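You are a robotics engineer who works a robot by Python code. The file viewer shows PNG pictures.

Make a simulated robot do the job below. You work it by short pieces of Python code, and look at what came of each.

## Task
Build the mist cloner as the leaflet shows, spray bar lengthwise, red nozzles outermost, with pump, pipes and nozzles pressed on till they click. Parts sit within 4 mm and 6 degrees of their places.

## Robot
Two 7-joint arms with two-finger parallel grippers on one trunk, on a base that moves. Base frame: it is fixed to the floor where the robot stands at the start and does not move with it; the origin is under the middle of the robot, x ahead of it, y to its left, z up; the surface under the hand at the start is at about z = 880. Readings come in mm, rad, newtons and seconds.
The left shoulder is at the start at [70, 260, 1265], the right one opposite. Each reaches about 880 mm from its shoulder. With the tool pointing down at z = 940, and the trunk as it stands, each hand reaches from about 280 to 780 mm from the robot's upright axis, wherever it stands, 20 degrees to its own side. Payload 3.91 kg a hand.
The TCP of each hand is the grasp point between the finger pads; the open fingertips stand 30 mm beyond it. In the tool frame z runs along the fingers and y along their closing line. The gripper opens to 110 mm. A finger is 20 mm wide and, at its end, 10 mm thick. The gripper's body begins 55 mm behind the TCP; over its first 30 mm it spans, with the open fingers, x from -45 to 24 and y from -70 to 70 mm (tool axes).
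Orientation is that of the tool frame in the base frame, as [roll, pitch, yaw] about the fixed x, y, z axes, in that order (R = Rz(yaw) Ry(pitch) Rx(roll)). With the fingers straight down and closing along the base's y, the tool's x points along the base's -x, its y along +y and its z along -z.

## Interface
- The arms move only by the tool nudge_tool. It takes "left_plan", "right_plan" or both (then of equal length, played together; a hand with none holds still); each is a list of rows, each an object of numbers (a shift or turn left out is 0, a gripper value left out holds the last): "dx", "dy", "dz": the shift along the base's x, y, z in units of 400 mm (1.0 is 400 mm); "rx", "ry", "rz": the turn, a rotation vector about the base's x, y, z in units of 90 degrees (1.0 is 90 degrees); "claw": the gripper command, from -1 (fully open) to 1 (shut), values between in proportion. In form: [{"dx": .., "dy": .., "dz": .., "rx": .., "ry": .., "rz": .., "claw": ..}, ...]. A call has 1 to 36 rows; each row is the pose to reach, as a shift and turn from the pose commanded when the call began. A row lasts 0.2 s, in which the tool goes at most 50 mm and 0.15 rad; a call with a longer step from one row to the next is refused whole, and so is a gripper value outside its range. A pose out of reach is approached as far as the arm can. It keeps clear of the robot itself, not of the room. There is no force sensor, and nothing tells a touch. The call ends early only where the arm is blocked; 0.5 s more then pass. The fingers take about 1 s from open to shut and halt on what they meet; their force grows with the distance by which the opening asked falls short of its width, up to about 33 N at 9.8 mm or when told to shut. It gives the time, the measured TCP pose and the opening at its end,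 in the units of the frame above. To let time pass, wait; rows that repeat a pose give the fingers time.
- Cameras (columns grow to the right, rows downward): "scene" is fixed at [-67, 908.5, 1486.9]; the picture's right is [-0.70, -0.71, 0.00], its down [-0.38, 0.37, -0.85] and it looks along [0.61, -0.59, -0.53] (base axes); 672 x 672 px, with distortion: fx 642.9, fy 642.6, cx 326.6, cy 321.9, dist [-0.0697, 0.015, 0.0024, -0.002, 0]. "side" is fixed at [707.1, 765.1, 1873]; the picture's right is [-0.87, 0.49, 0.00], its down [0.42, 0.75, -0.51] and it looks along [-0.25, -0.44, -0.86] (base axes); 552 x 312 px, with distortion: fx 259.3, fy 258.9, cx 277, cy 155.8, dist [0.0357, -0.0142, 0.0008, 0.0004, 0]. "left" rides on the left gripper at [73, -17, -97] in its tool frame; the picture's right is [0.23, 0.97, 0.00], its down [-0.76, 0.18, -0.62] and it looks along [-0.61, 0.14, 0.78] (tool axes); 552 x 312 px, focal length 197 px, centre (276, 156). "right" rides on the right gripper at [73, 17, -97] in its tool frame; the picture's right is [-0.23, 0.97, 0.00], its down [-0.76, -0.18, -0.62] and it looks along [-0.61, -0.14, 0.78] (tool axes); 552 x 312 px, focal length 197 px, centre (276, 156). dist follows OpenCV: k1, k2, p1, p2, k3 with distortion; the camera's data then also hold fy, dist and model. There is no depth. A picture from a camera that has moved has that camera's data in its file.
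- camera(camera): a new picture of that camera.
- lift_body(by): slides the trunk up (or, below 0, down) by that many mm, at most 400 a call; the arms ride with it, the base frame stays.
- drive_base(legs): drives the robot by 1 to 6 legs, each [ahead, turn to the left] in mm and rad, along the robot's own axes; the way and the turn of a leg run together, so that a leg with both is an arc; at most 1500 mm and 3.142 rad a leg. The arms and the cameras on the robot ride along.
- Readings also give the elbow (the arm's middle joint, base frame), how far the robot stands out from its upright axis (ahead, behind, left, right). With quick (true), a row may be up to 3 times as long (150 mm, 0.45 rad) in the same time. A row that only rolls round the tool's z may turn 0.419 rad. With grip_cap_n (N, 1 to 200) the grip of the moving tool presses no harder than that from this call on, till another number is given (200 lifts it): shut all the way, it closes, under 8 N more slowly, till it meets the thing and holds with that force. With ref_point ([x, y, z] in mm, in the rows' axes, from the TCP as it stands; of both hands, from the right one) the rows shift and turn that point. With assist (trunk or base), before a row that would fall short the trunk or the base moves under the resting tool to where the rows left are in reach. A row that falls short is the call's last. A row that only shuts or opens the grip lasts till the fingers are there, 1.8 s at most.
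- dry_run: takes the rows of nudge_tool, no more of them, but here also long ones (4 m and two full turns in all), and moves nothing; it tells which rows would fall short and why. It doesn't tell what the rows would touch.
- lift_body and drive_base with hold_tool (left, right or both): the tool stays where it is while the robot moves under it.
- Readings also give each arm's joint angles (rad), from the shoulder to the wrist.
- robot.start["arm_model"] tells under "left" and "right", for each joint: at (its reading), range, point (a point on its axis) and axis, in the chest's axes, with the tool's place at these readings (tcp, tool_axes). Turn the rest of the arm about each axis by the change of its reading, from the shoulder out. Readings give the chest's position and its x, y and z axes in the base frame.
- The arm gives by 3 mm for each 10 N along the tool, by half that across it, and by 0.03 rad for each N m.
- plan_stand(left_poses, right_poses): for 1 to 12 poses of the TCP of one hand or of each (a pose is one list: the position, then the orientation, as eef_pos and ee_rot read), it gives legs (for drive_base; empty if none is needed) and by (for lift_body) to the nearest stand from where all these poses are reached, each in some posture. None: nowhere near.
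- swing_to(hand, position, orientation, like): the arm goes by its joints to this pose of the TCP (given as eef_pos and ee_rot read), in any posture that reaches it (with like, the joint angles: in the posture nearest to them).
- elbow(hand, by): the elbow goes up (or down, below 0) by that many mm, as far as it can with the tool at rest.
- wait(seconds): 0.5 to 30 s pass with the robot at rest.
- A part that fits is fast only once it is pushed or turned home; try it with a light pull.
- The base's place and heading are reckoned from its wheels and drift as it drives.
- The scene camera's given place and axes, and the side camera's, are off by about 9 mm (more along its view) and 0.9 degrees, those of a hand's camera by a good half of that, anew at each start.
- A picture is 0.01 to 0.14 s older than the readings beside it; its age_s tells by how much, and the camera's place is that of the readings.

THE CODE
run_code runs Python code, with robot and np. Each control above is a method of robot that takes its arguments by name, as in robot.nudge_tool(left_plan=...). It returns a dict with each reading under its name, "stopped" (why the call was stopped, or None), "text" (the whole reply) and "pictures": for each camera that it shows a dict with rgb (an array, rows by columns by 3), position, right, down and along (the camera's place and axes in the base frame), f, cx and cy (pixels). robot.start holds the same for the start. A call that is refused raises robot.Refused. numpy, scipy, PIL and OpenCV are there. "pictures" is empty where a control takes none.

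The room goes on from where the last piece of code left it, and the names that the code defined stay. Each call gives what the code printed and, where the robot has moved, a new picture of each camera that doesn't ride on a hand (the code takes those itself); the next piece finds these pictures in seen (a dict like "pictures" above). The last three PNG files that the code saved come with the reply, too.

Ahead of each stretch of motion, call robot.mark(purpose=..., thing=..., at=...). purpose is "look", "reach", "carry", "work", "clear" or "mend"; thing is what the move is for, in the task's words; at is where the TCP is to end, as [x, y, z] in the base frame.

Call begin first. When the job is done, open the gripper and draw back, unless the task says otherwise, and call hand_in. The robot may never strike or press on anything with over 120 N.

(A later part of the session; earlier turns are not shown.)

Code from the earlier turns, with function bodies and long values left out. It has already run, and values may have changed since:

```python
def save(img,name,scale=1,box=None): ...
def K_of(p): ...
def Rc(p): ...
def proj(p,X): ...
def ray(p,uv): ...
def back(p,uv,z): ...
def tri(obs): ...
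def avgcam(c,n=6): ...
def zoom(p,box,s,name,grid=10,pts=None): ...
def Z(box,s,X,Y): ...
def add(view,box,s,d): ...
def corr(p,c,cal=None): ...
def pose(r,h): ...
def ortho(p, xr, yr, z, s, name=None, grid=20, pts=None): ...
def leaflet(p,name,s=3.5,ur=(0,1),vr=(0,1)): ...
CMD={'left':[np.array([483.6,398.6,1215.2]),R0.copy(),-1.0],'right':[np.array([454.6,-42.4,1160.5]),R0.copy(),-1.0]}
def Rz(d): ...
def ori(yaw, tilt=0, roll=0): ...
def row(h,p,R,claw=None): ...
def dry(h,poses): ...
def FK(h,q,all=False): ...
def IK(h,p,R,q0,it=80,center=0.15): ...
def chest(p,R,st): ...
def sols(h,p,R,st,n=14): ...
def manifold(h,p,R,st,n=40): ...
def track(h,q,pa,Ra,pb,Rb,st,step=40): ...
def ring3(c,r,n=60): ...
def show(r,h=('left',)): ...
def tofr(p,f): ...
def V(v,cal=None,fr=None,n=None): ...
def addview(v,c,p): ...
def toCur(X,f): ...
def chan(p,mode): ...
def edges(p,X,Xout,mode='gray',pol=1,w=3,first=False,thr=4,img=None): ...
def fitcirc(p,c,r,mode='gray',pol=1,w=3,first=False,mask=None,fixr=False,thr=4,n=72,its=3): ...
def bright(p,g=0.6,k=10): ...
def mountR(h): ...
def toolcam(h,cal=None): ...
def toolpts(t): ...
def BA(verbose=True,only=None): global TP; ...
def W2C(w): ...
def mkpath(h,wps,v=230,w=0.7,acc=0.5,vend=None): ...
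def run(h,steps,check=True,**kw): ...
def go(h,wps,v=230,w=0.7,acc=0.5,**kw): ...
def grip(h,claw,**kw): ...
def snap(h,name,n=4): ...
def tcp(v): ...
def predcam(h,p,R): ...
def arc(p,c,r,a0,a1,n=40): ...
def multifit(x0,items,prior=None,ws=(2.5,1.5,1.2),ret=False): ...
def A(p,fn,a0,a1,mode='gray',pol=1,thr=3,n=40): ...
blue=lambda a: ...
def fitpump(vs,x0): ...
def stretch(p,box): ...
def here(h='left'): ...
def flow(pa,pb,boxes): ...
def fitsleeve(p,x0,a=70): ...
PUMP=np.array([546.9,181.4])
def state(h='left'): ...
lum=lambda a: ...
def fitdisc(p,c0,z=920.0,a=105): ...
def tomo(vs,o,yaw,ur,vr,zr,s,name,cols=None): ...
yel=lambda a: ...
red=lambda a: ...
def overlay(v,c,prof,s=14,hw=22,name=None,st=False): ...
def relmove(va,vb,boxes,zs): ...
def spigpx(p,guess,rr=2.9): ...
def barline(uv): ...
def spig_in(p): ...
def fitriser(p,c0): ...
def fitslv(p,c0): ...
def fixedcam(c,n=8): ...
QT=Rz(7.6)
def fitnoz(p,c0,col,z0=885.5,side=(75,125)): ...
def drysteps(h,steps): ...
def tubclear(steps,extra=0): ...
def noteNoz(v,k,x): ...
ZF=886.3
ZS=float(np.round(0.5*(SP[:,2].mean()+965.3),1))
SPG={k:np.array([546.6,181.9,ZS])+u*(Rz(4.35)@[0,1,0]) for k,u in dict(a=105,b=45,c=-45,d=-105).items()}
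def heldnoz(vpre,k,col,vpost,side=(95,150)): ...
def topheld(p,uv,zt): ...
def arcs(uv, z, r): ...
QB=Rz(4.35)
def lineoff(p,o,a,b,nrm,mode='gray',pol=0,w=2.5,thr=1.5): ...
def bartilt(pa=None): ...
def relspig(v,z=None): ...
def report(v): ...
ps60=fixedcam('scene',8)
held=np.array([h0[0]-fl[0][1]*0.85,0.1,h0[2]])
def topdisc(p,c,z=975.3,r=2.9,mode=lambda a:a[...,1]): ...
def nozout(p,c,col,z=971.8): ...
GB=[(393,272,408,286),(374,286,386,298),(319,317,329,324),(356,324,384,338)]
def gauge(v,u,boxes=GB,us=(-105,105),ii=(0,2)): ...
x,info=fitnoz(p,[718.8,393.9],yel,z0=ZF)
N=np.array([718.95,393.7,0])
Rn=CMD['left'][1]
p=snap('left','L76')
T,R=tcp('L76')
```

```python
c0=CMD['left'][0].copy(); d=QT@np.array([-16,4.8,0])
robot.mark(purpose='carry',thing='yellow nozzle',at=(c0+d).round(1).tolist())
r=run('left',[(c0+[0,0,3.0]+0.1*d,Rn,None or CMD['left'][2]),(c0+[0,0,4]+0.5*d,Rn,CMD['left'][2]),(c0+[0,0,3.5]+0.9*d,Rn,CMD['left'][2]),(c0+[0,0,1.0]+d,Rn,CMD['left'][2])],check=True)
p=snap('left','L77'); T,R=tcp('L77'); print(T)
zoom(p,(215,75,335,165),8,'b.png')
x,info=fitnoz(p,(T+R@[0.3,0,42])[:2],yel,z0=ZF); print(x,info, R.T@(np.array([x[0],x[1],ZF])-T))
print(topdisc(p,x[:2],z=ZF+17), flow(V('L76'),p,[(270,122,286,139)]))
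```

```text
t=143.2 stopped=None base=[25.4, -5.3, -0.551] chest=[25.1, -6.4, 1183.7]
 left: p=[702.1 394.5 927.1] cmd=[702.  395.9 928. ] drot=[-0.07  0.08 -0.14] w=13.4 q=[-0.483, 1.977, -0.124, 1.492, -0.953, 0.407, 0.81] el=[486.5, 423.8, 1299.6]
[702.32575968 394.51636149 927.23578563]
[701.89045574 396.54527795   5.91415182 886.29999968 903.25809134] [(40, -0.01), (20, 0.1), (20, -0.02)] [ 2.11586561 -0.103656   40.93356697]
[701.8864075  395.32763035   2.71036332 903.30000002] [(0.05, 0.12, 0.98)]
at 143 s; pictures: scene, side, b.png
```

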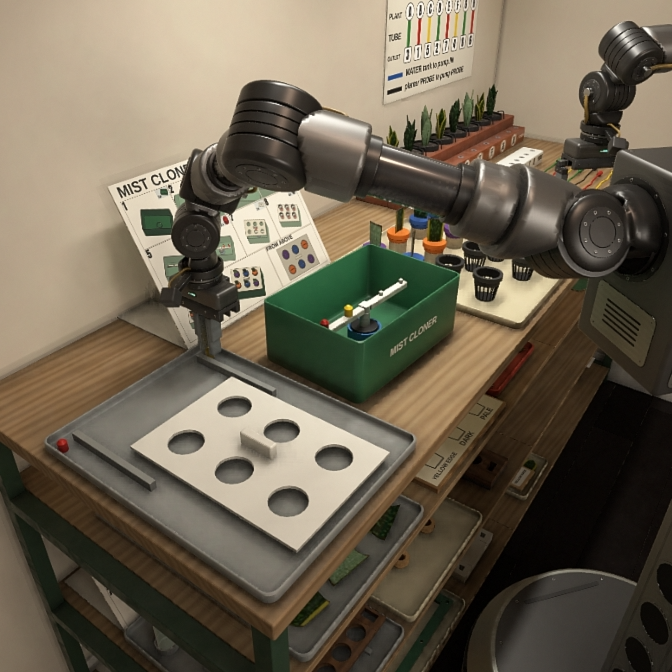

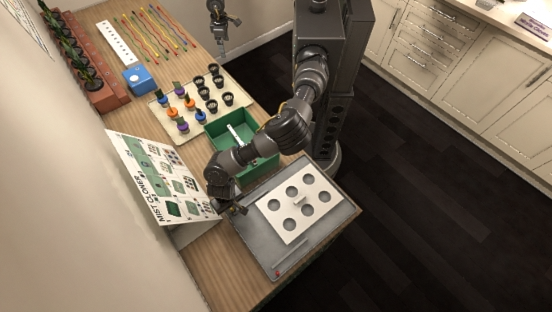

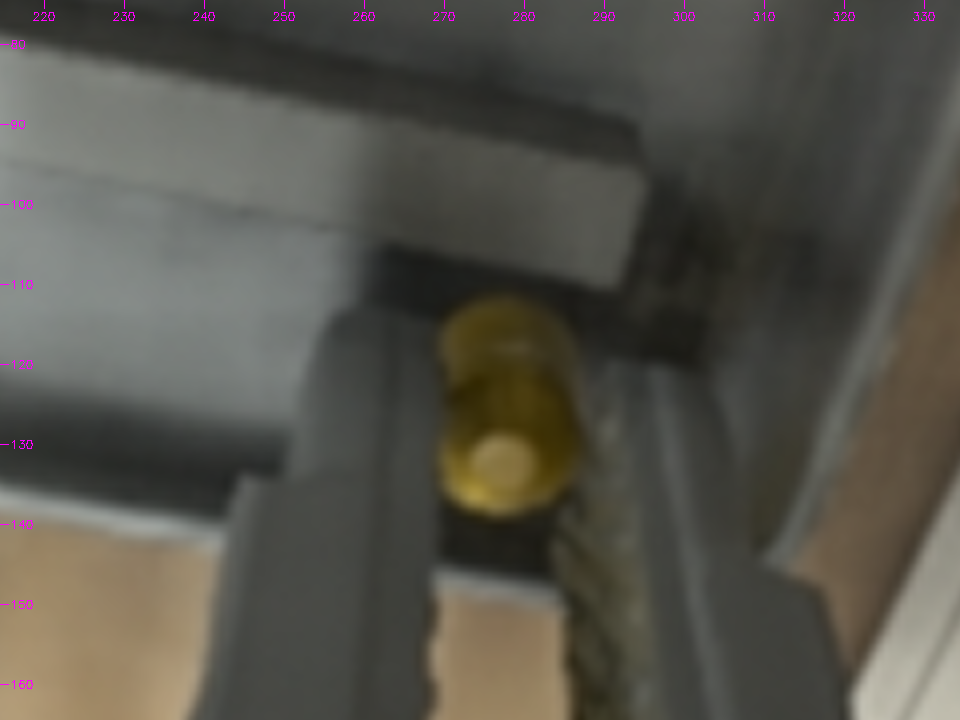

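```python
c0=CMD['left'][0].copy()
robot.mark(purpose='reach',thing='yellow nozzle',at=[702,396.4,920.8])
r=run('left',[(c0,Rn,W2C(21)),(c0+[0,0.3,-3],Rn,W2C(21)),(np.array([702,396.4,920.8]),Rn,W2C(21))],check=False)
p=snap('left','L78'); T,R=tcp('L78'); print(T)
zoom(p,(215,75,335,165),8,'b.png')
x,info=fitnoz(p,(T+R@[1,0,34])[:2],yel,z0=ZF); print(x,info, R.T@(np.array([x[0],x[1],ZF])-T))
print(topdisc(p,x[:2],z=ZF+17))
```

```text
t=144.4 stopped=None base=[25.4, -5.3, -0.551] chest=[25.3, -6.5, 1183.6]
 left: p=[701.  397.8 918. ] cmd=[702.  396.4 920.8] drot=[-0.07  0.08 -0.14] w=21.1 q=[-0.499, 1.967, -0.122, 1.489, -0.942, 0.396, 0.808] el=[487.2, 428.4, 1292.9]
[701.33817863 397.17547846 918.96013683]
[701.41607246 396.04170664   6.50776516 886.2999995  901.38096319] [(40, -0.09), (20, -0.07), (20, 0.08)] [-1.13013821 -0.02159735 32.66034851]
[701.59500128 395.58241899   2.6168073  903.3       ]
at 144 s; pictures: scene, side, b.png
```

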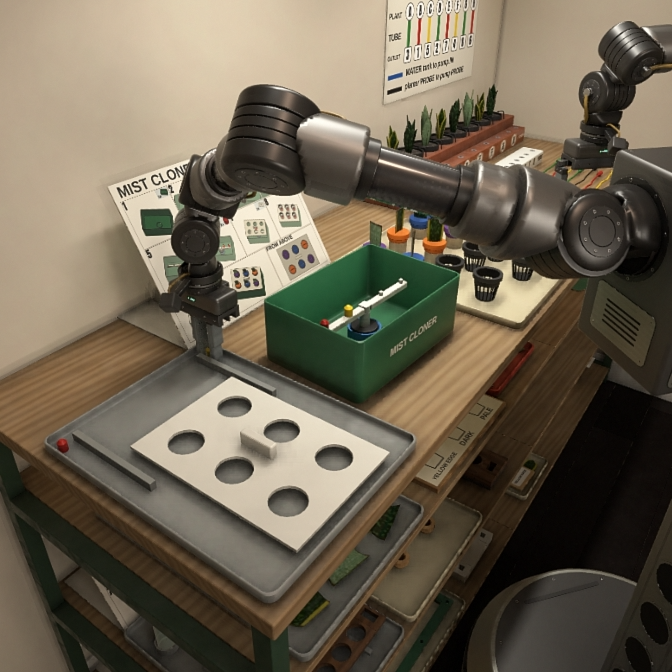

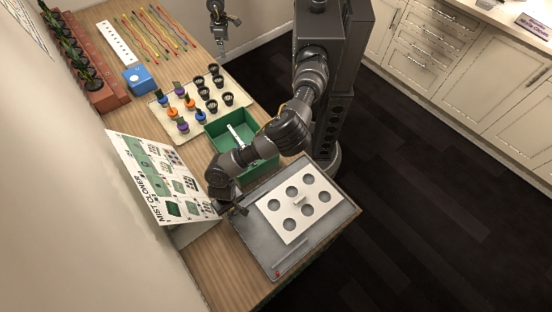

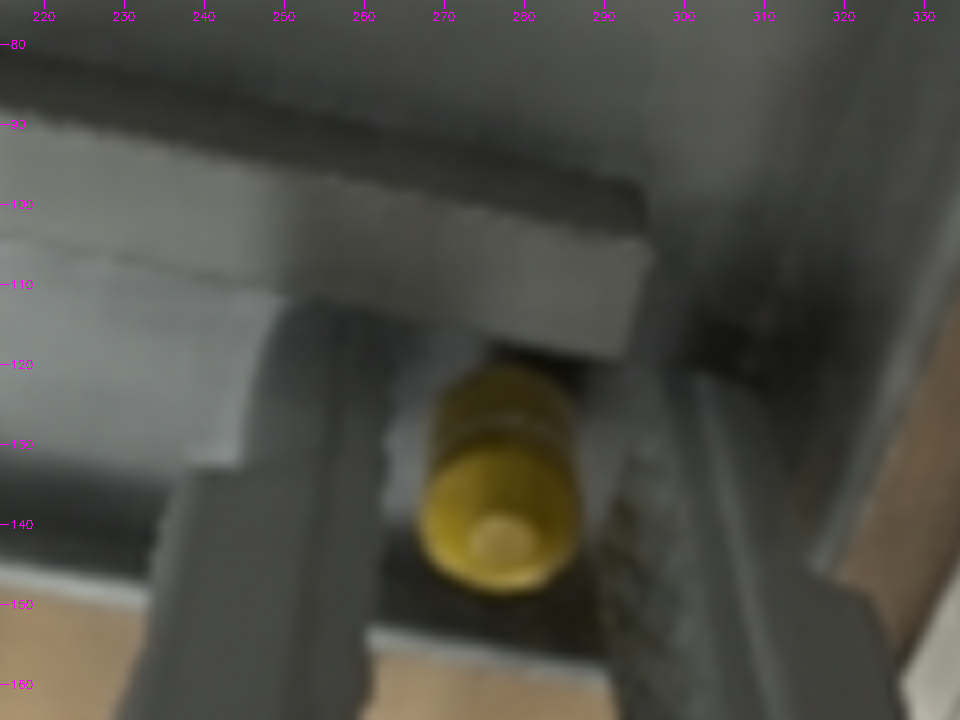

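```python
pc=np.array([702.1,395.4,922.0])
r=run('left',[(pc,Rn,W2C(21)),(pc,Rn,W2C(20)),(pc,Rn,1.0)],check=False)
p=snap('left','L79'); T,R=tcp('L79'); print(T)
zoom(p,(215,75,335,165),8,'b.png')
x,info=fitnoz(p,(T+R@[-1,0,34])[:2],yel,z0=ZF); print(x,info, R.T@(np.array([x[0],x[1],ZF])-T))
td=topdisc(p,x[:2],z=ZF+17); print(td, R.T@(np.array([td[0],td[1],ZF])-T), flow(V('L78'),p,[(270,130,286,148)]))
```

```text
t=145.5 stopped=None base=[25.4, -5.3, -0.551] chest=[25.3, -6.6, 1183.6]
 left: p=[701.5 395.3 920.8] cmd=[702.1 395.4 922. ] drot=[ 0.04  0.1  -0.14] w=12.7 q=[-0.506, 1.972, -0.115, 1.487, -0.942, 0.4, 0.812] el=[484.4, 426.3, 1296.4]
[702.00457777 395.56367454 921.21505813]
[701.75427163 396.66605443   5.74432777 886.29999974 904.72506668] [(40, -0.07), (20, 0.15), (20, -0.07)] [ 1.04922142 -0.05114379 34.91755572]
[702.01845886 394.92722035   2.63713761 903.30000004] [-0.70925302 -0.01810918 34.91365325] [(-0.05, -2.41, 0.89)]
at 146 s; pictures: scene, side, b.png
```

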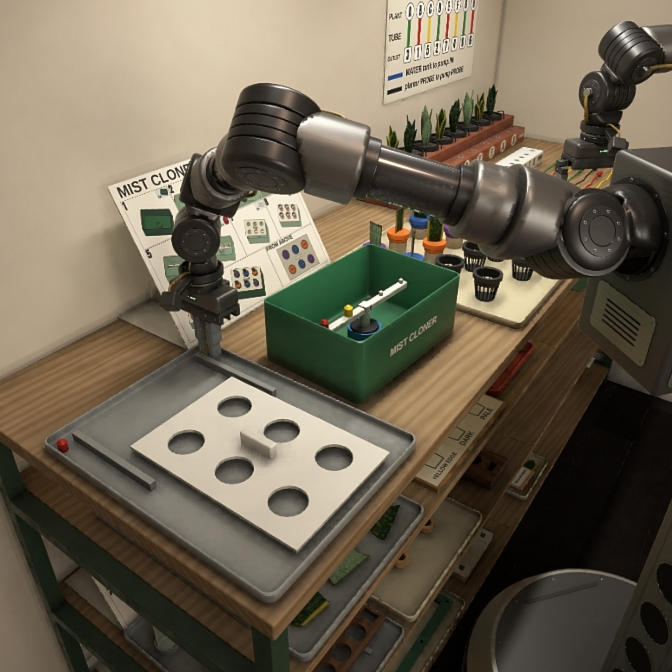

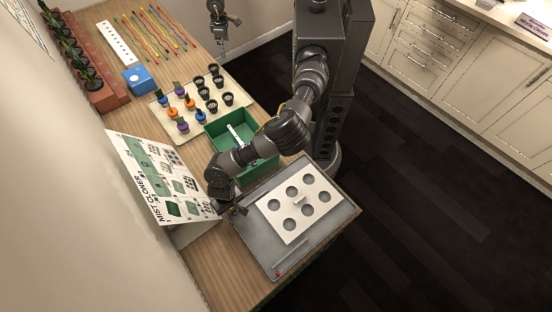

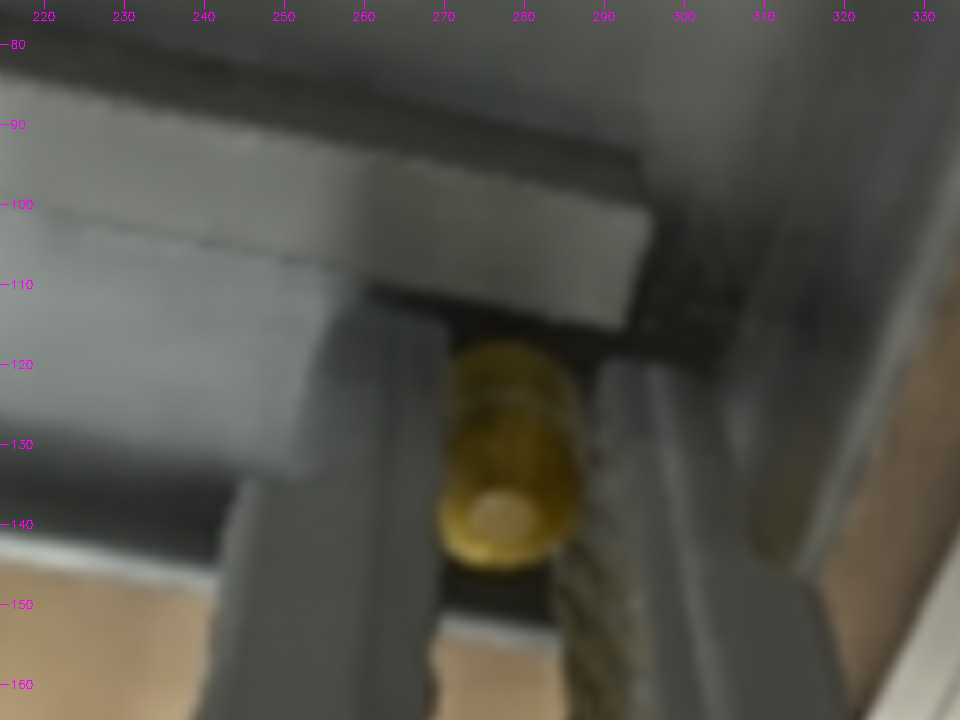

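```python
held=np.array([-0.4,0.05,34.8]); Rt_=ori(-85.7)
tg=np.array([*SPG['c'][:2],ZS+18])-Rt_@held
robot.mark(purpose='carry',thing='yellow nozzle',at=(tg-[0,0,18]).round(1).tolist())
st_=mkpath('left',[(np.array([700,395,1050.]),None,None,70),(np.array([tg[0],tg[1],1054.]),Rt_,None,30),(tg,Rt_,None,0,120)])
print(len(st_),tubclear(st_,5))
r=run('left',st_)
p=snap('left','L80'); T,R=tcp('L80'); print(T,T+R@held, SPG['c'])
save(p['rgb'],'a.png',2)
zoom(p,(215,55,335,165),8,'b.png',pts=proj(p,[[*SPG[k][:2],ZS] for k in 'cd']))
```

```text
13 8.7
t=148.7 stopped=None base=[25.4, -5.3, -0.551] chest=[27.4, -7.0, 1185.1]
 left: p=[ 548.3  137.5 1019.3] cmd=[ 549.9  137.4 1018.3] drot=[-0.14  0.31 -0.16] w=12.7 q=[-0.464, 2.314, 0.325, 2.342, -0.925, 0.293, 1.787] el=[485.4, 334.8, 1408.8]
[ 549.15870181  137.19557932 1019.68916301] [549.04555869 136.7338744  984.89007499] [550.01320079 137.02963049 965.5       ]
at 149 s; pictures: scene, side, a.png, b.png
```

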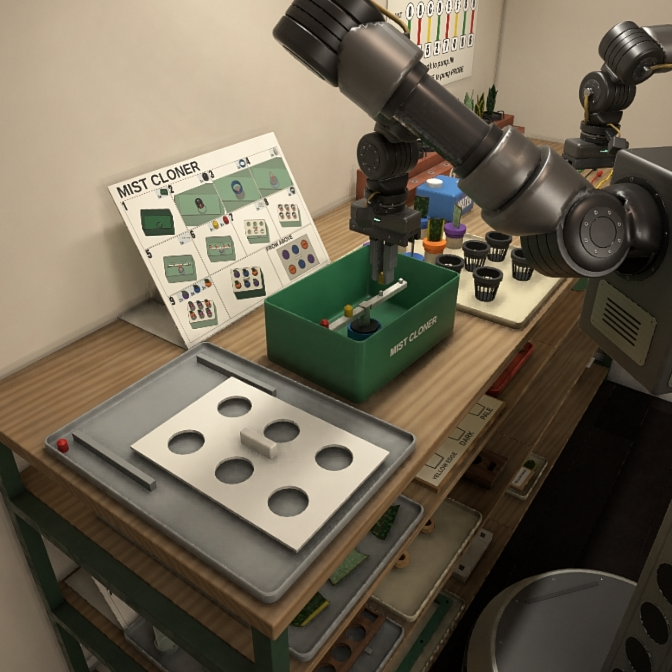

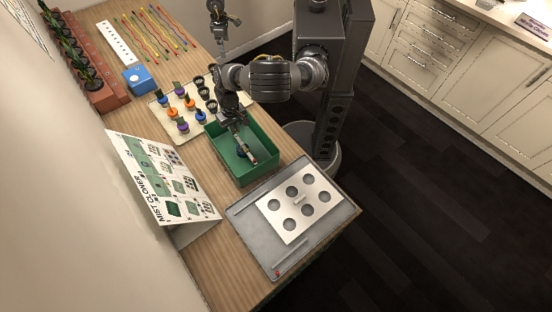

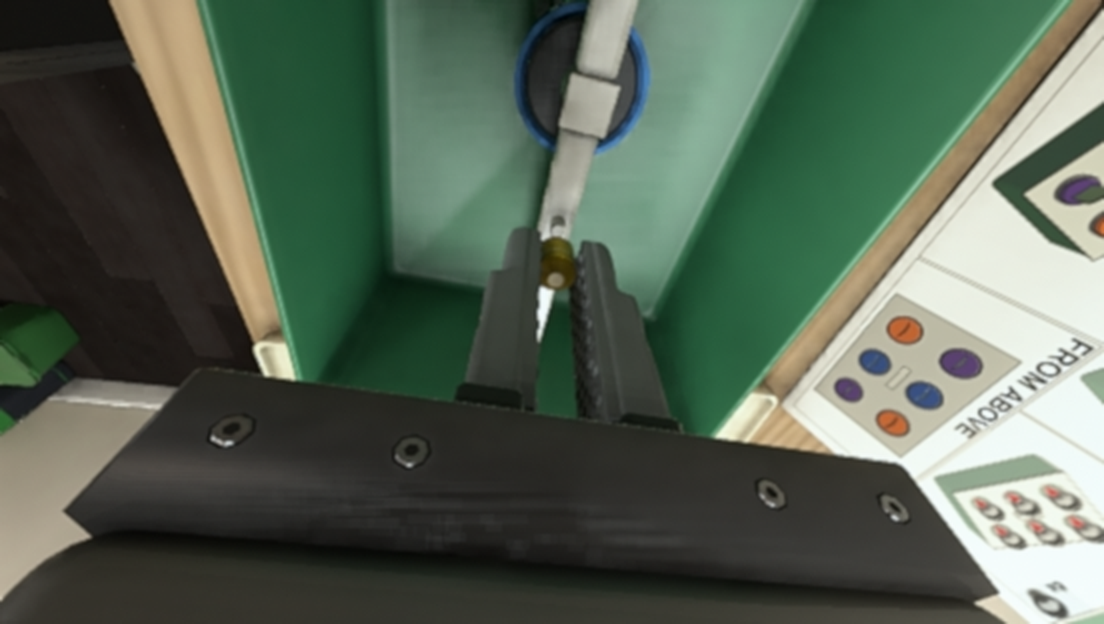

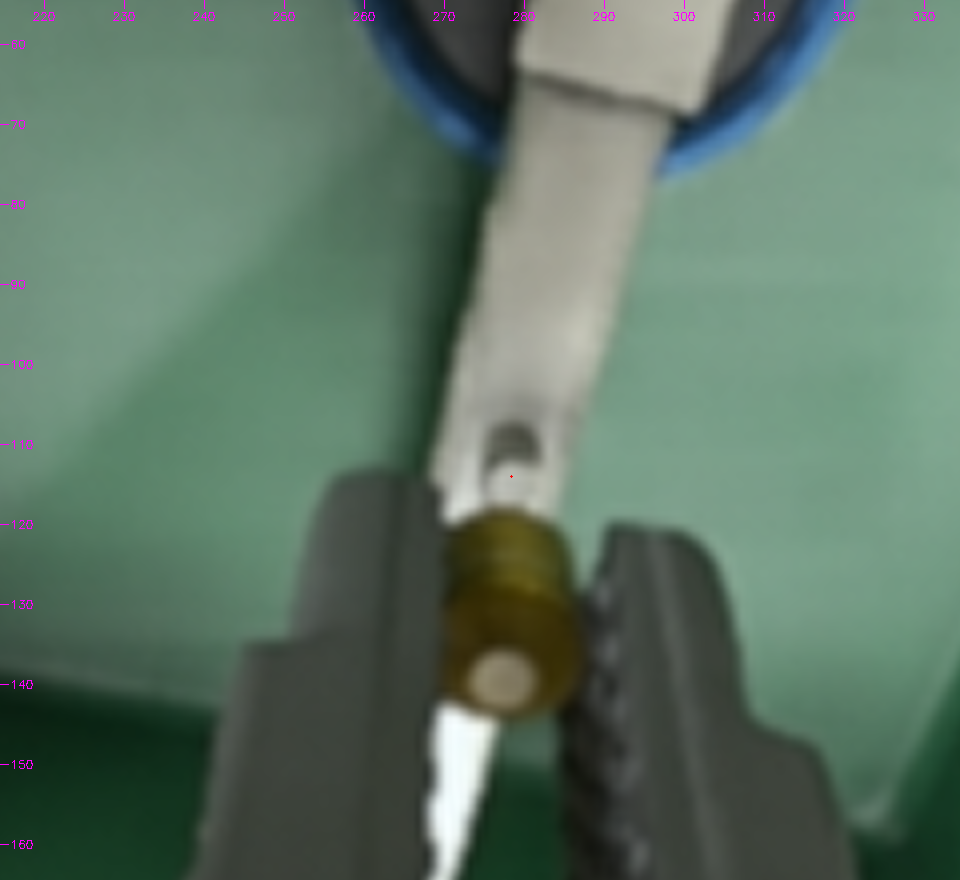

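```python
def fitspig(p,c0,r=3.4,L=8):
    return multifit([c0[0],c0[1],r,ZS,ZS-L],[A(p,lambda x:(x[0],x[1],x[3],x[2]),-55,55,'gray',-1,3,20),A(p,lambda x:(x[0],x[1],x[4],x[2]),-85,85,'gray',1,2,30)],prior=[4,4,.5,.001,.5],ws=(2,1.5,1))
print(fitspig(p,SPG['c']))
xs_,_=fitspig(p,SPG['c'])
zoom(p,(255,95,305,150),16,'b.png',pts=np.r_[proj(p,ring3([xs_[0],xs_[1],ZS],xs_[2],24)),proj(p,ring3(T+R@held,6.8,24)),proj(p,ring3(T+R@(held-[0,0,17]),2.8,16))])
print(GB)
psb=fixedcam('scene'); zoom(psb,(305,265,420,345),8,'a.png')
```

```text
(array([550.6623882 , 135.6130842 ,   3.02284998, 965.50000066, 955.98462725]), [(20, -0.01), (30, 0.01)])
[(393, 272, 408, 286), (374, 286, 386, 298), (319, 317, 329, 324), (356, 324, 384, 338)]
at 149 s; pictures: b.png, a.png
```

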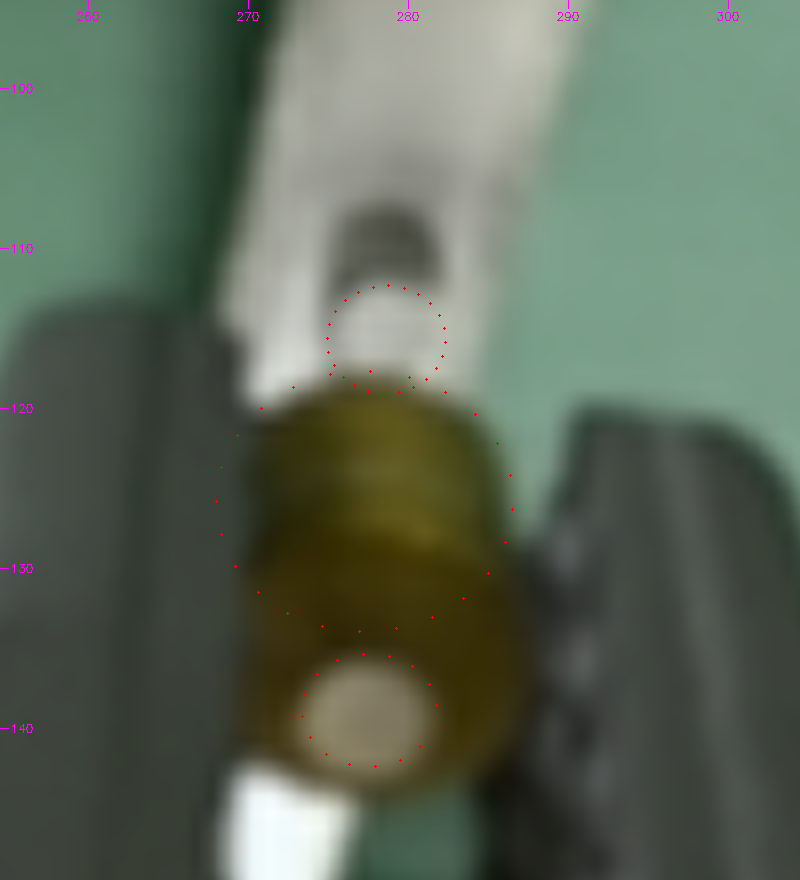

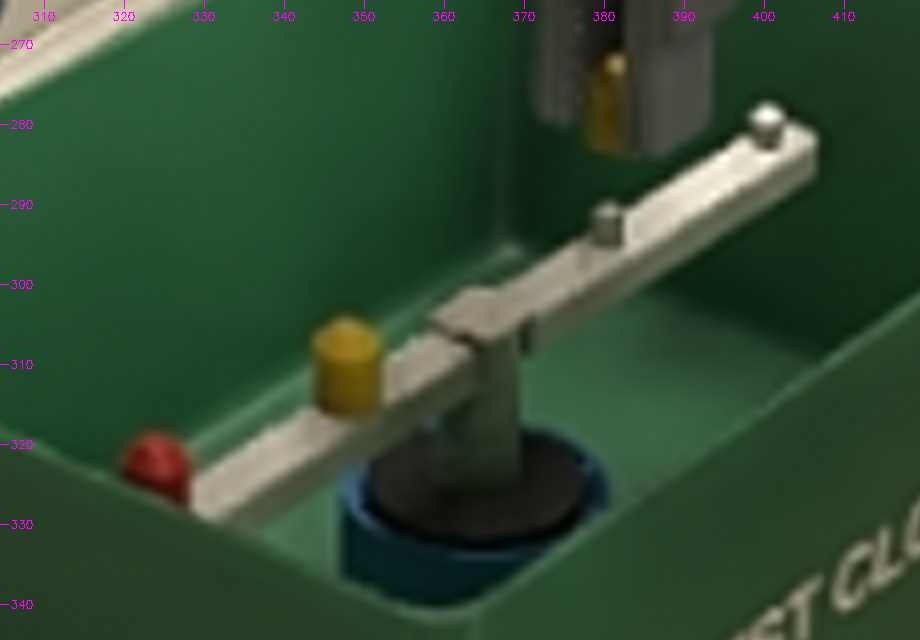

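```python
nb=T+R@held
print('pred top disc',proj(psb,nb+[0,0,17]),'pred spig',proj(psb,[xs_[0],xs_[1],ZS]),proj(psb,SPG['c']), 'd',proj(psb,SPG['d']),'b',proj(psb,SPG['b']+[0,0,9.8]))
zoom(psb,(370,265,395,300),24,'a.png',5,pts=np.r_[proj(psb,nb+[0,0,17]),proj(psb,[xs_[0],xs_[1],ZS]),proj(psb,SPG['c'])])
print(flow(ps60,psb,[(393,272,408,286),(319,317,329,324),(356,324,384,338),(356,298,371,311),(374,286,386,298)]))
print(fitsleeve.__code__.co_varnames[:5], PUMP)
```

```text
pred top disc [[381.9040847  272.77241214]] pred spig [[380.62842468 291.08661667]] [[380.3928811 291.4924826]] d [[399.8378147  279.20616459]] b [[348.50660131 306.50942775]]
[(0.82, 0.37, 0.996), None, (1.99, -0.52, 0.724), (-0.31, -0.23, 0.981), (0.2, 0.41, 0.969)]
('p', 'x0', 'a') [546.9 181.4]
at 149 s; pictures: a.png
```

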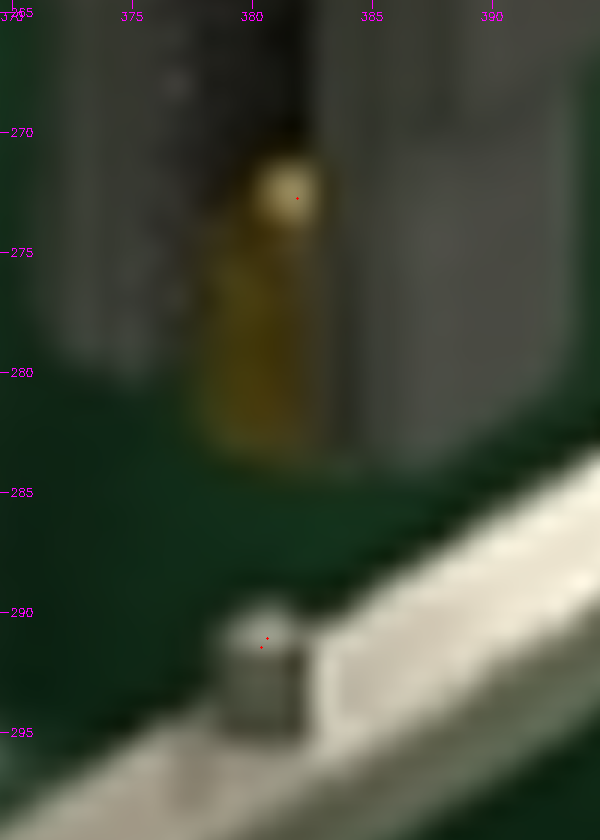

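```python
SPG['c']=np.array([550.6,135.8,ZS])
tg=CMD['left'][0]+np.array([1.3,-0.9,0]); tg[2]=ZS+3.5+held[2]
r=go('left',[(tg,None,None)],v=50)
p=snap('left','L81'); T,R=tcp('L81'); nb=T+R@held; print(T,nb)
xs2,info=fitspig(V('L80'),SPG['c']); print(xs2)
zoom(p,(245,75,315,150),12,'b.png',pts=np.r_[proj(p,ring3(SPG['c']-[0,0,9.5],3.0,24)),proj(p,ring3(nb,6.8,24))])
ps=fixedcam('scene'); zoom(ps,(365,270,400,305),20,'a.png',5,pts=np.r_[proj(ps,nb+[0,0,17]),proj(ps,SPG['c'])])
for v in('L80','L81'):
    q=V(v); print(v,[round(lineoff(q,SPG['c'],(s*6.5,12,-7.3),(s*6.5,30,-7.3),(s,0,0),lambda a:a[...,0],-1),2) for s in(1,-1)], round(lineoff(q,SPG['c'],(-5,37,-4),(5,37,-4),(0,1,0),'gray',0),2))
```

```text
t=149.6 stopped=None base=[25.4, -5.3, -0.551] chest=[27.4, -6.8, 1185.1]
 left: p=[ 551.2  137.2 1003.6] cmd=[ 551.2  136.5 1003.8] drot=[-0.14  0.31 -0.16] w=12.7 q=[-0.511, 2.309, 0.323, 2.339, -0.909, 0.248, 1.787] el=[494.0, 331.2, 1399.4]
[ 551.08819709  137.72299119 1004.03853299] [550.98084833 137.28755936 969.23908794]
[550.64834252 135.64017215   3.00338277 965.50000063 956.01877206]
L80 [np.float64(-0.17), np.float64(1.3)] 0.99
L81 [np.float64(-0.97), np.float64(0.87)] 1.44
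at 150 s; pictures: scene, side, b.png, a.png
```

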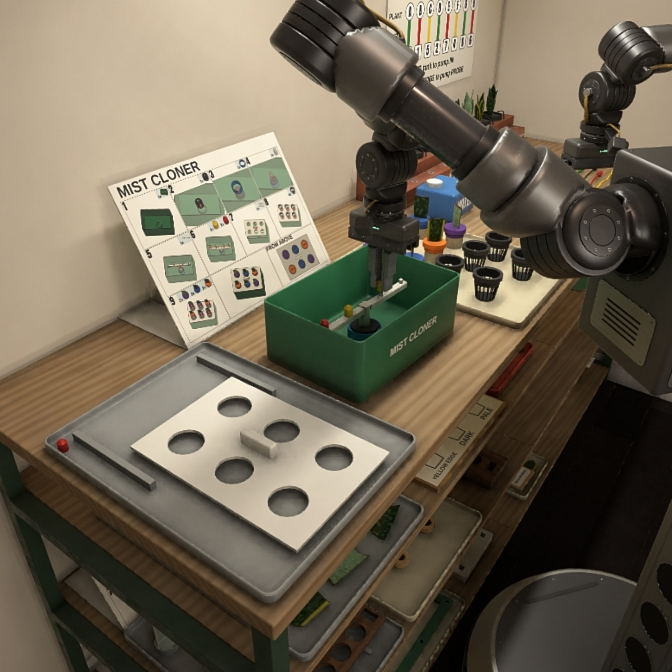

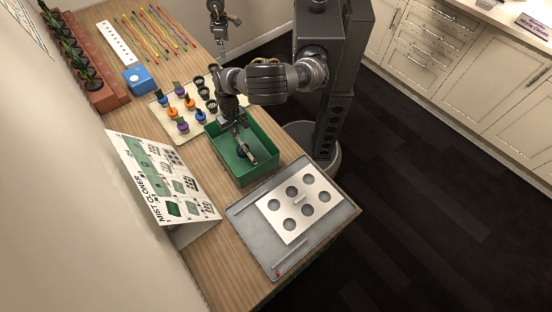

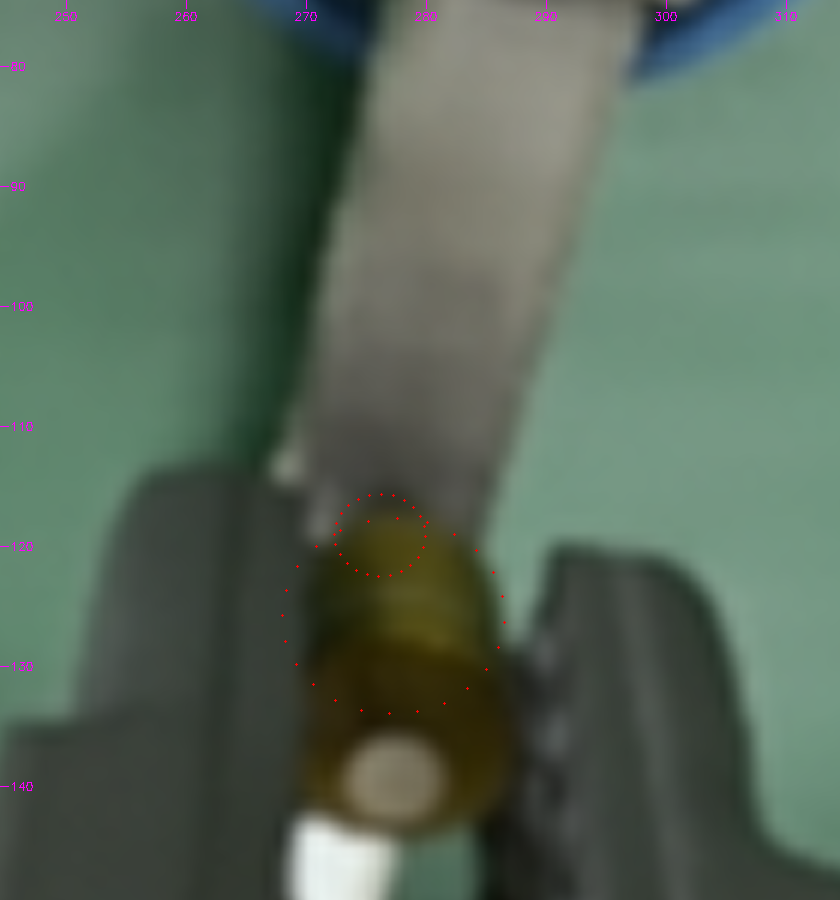

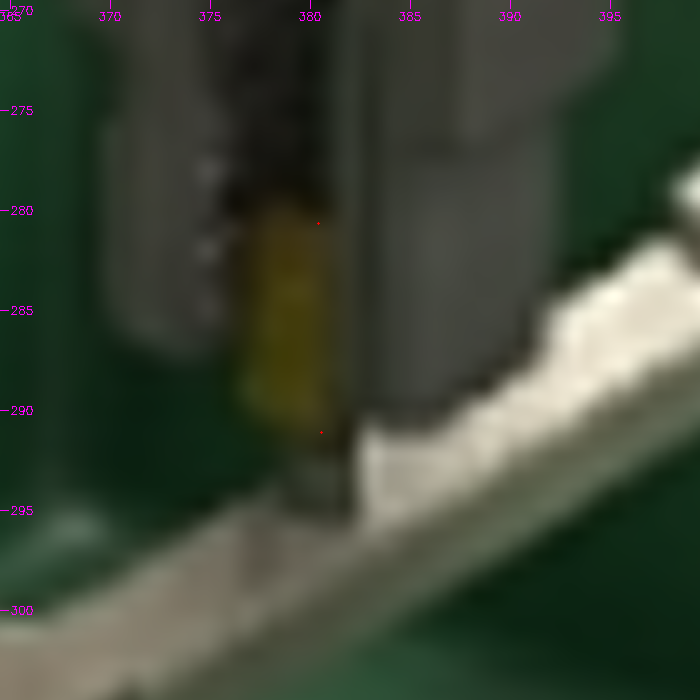

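```python
robot.mark(purpose='work',thing='yellow nozzle',at=[550.6,135.4,993])
c0=CMD['left'][0].copy(); Rl=CMD['left'][1]
r=run('left',[(c0+[-0.5,-1.3,-0.7],Rl,1.0),(c0+[-0.5,-1.3,-3.2],Rl,1.0)],check=False)
GC=[(393,272,408,286),(342,303,354,318),(319,317,329,324),(356,324,384,338)]
o=gauge('L82',-45,GC,(-105,105),(0,2))
p=V('L82')
def relc(v,k='c'):
    q=V(v); T,R=tcp(v); nb=T+R@held
    e=[lineoff(q,SPG[k],(s*6.5,12,-7.3),(s*6.5,30,-7.3),(s,0,0),lambda a:a[...,0],-1) for s in(1,-1)]
    dy=lineoff(q,SPG[k],(-5,37,-4),(5,37,-4),(0,1,0),'gray',0)
    sp=SPG[k]+QB@[(e[0]-e[1])/2+0.73,dy-0.99-0.15,0]
    print(v,'noz',nb.round(2),'spig',sp.round(2),'need',(sp-nb).round(2))
for v in('L80','L81','L82'): relc(v)
```

```text
t=150.3 stopped=None base=[25.4, -5.3, -0.551] chest=[27.2, -7.1, 1185.1]
 left: p=[ 549.9  133.7 1000. ] cmd=[ 550.7  135.2 1000.6] drot=[-0.14  0.31 -0.16] w=12.7 q=[-0.527, 2.314, 0.328, 2.34, -0.901, 0.239, 1.794] el=[499.9, 328.7, 1396.9]
L82 [549.9 133.9] {'z': 966.32, 'zoff': 0.52, 'tilt': -0.2, 'entered': -0.98} [(0.05, 0.04, 0.994), (-0.02, 0.11, 0.985), (-0.15, -0.33, 0.983), (0.13, -0.14, 0.989)]
L80 noz [549.05 136.73 984.89] spig [550.61 135.65 965.5 ] need [  1.56  -1.08 -19.39]
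L81 noz [550.98 137.29 969.24] spig [550.39 136.08 965.5 ] need [-0.59 -1.21 -3.74]
L82 noz [549.91 133.94 966.32] spig [550.07 135.17 965.5 ] need [ 0.16  1.24 -0.82]
at 150 s; pictures: scene, side
```

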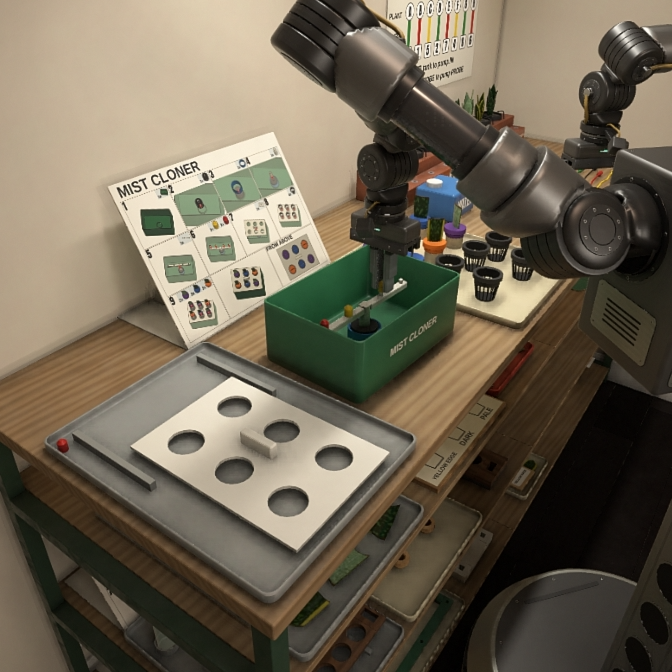

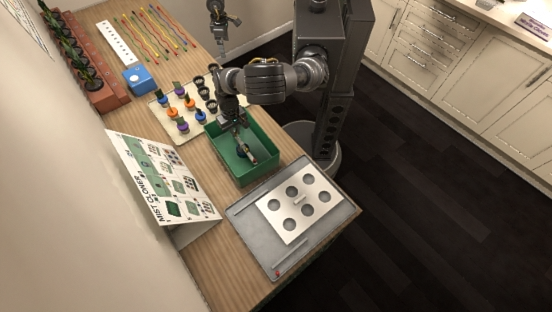

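```python
c0=CMD['left'][0].copy()
r=run('left',[(c0+[0,0.5,-1.2],Rl,1.0),(c0+[0,0.5,-3.0],Rl,1.0)],check=False)
o=gauge('L83',-45,GC,(-105,105),(0,2)); relc('L83')
print(flow(V('L81'),V('L83'),[(270,130,286,146)]))
```

```text
t=150.8 stopped=None base=[25.4, -5.3, -0.551] chest=[24.2, -7.0, 1186.5]
 left: p=[550.1 133.8 999.7] cmd=[550.7 135.7 997.6] drot=[-0.24  0.19 -0.16] w=12.7 q=[-0.529, 2.313, 0.326, 2.337, -0.901, 0.237, 1.791] el=[497.1, 329.8, 1394.5]
L83 [550.2 133.9] {'z': 966.03, 'zoff': 3.23, 'tilt': -0.71, 'entered': -1.09} [(-0.2, 0.46, 0.987), (0.09, -0.16, 0.962), (0.16, -0.88, 0.981), (0.13, -0.16, 0.987)]
L83 noz [550.17 133.93 966.03] spig [551.34 135.23 965.5 ] need [ 1.17  1.31 -0.53]
[(0.17, -0.05, 0.995)]
at 151 s; pictures: scene, side
```

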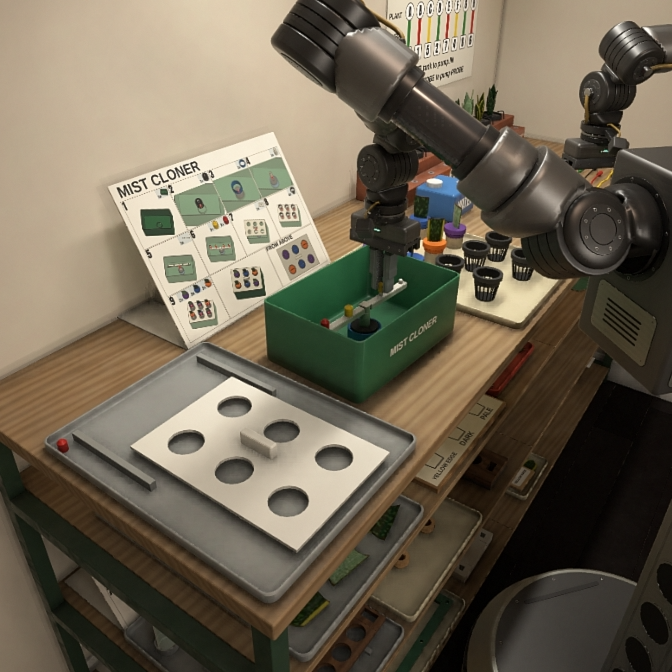

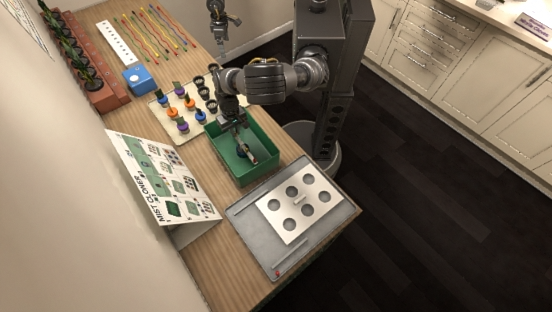

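```python
r=run('left',[(np.array([550.9,136.3,1000.6]),Rl,1.0),(np.array([550.9,136.4,1000.0]),Rl,1.0)],check=False)
o=gauge('L84',-45,GC,(-105,105),(0,2)); relc('L84')
print(flow(V('L81'),V('L84'),[(270,130,286,146)]))
ps=fixedcam('scene'); zoom(ps,(365,270,400,305),20,'a.png',5)
```

```text
t=151.4 stopped=None base=[25.4, -5.3, -0.551] chest=[25.1, -6.4, 1184.3]
 left: p=[ 550.7  135.6 1000.5] cmd=[ 550.9  136.4 1000. ] drot=[-0.25  0.3  -0.16] w=12.7 q=[-0.524, 2.311, 0.325, 2.337, -0.902, 0.241, 1.789] el=[498.6, 330.1, 1398.2]
L84 [550.9 135.1] {'z': 965.88, 'zoff': 0.67, 'tilt': -0.34, 'entered': -0.64} [(-0.49, 0.08, 0.99), (0.2, -0.07, 0.978), (0.16, -0.55, 0.925), (0.15, -0.19, 0.986)]
L84 noz [550.9  135.12 965.88] spig [550.53 136.11 965.5 ] need [-0.37  0.99 -0.38]
[(0.06, -0.17, 0.995)]
at 151 s; pictures: scene, side, a.png
```

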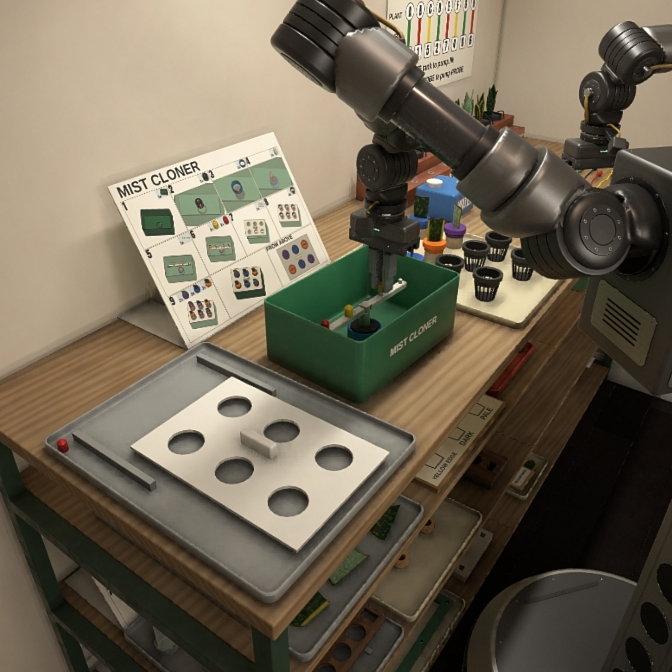

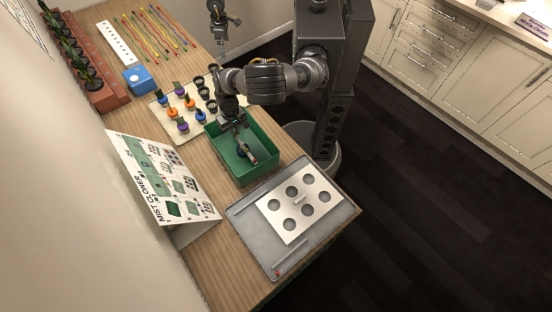

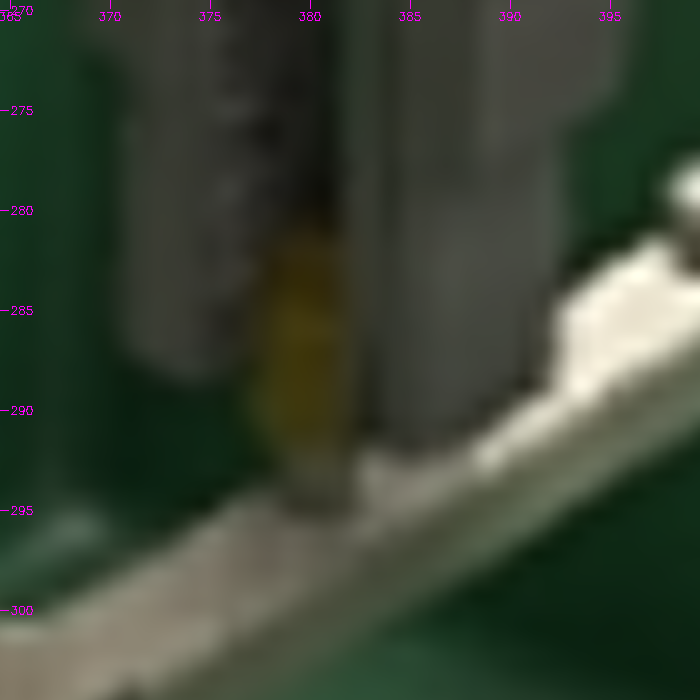

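```python
r=run('left',[(np.array([550.7,137.2,999.8]),Rl,1.0),(np.array([550.7,137.2,998.0]),Rl,1.0)],check=False)
o=gauge('L85',-45,GC,(-105,105),(0,2)); relc('L85')
print(flow(V('L81'),V('L85'),[(270,130,286,146)]))
ps=fixedcam('scene'); zoom(ps,(365,270,400,305),20,'a.png',5)
```

```text
t=152.1 stopped=None base=[25.4, -5.3, -0.551] chest=[24.7, -6.3, 1184.5]
 left: p=[550.8 135.3 997.6] cmd=[550.7 137.2 998. ] drot=[-0.13  0.2  -0.16] w=12.7 q=[-0.531, 2.309, 0.323, 2.337, -0.901, 0.23, 1.787] el=[499.1, 332.3, 1398.5]
L85 [550.8 135.3] {'z': 963.96, 'zoff': 0.76, 'tilt': -0.71, 'entered': 0.98} [(-0.43, 0.4, 0.989), (0.27, -0.08, 0.968), (0.13, -0.94, 0.961), (-0.0, -0.1, 0.985)]
L85 noz [550.81 135.3  963.96] spig [550.1  134.72 965.5 ] need [-0.71 -0.58  1.54]
[(0.3, 0.05, 0.988)]
at 152 s; pictures: scene, side, a.png
```

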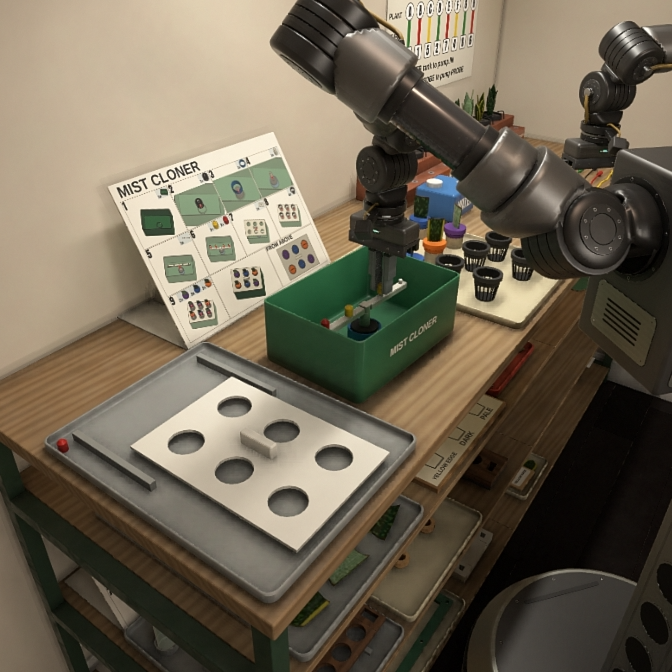

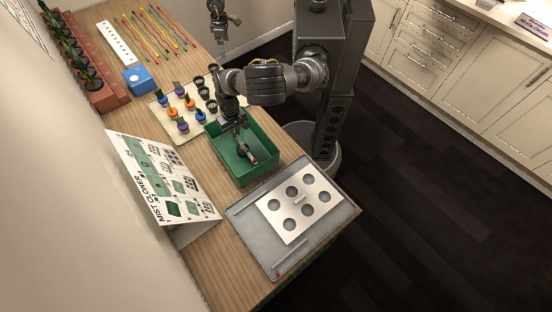

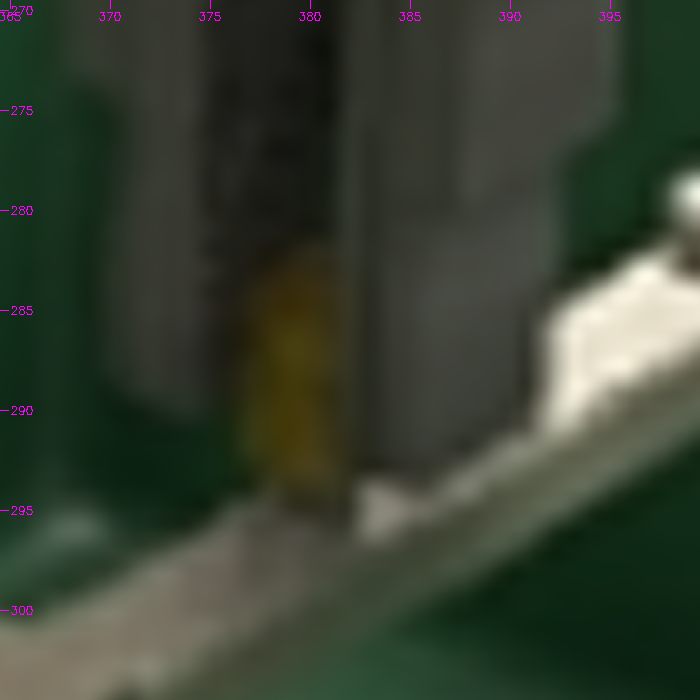

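```python
r=run('left',[(np.array([550.5,136.6,995.8]),Rl,1.0),(np.array([550.5,136.4,993.5]),Rl,1.0)],check=False)
o=gauge('L86',-45,GC,(-105,105),(0,2)); relc('L86')
print(flow(V('L81'),V('L86'),[(270,130,286,146)]))
ps=fixedcam('scene'); zoom(ps,(365,270,400,305),20,'a.png',5)
```

```text
t=153.0 stopped=None base=[25.4, -5.3, -0.551] chest=[24.6, -6.1, 1184.4]
 left: p=[551.6 135.1 993.4] cmd=[550.5 136.4 993.5] drot=[-0.13  0.2  -0.16] w=12.7 q=[-0.545, 2.309, 0.323, 2.339, -0.895, 0.216, 1.789] el=[502.2, 328.2, 1394.7]
L86 [550.4 135. ] {'z': 959.57, 'zoff': 0.87, 'tilt': -1.03, 'entered': 5.12} [(0.07, 0.69, 0.992), (0.17, -0.29, 0.956), (0.1, -1.24, 0.984), (0.17, -0.23, 0.98)]
L86 noz [550.39 135.01 959.57] spig [551.32 134.3  965.5 ] need [ 0.93 -0.7   5.93]
[(0.3, 0.1, 0.984)]
at 153 s; pictures: scene, side, a.png
```

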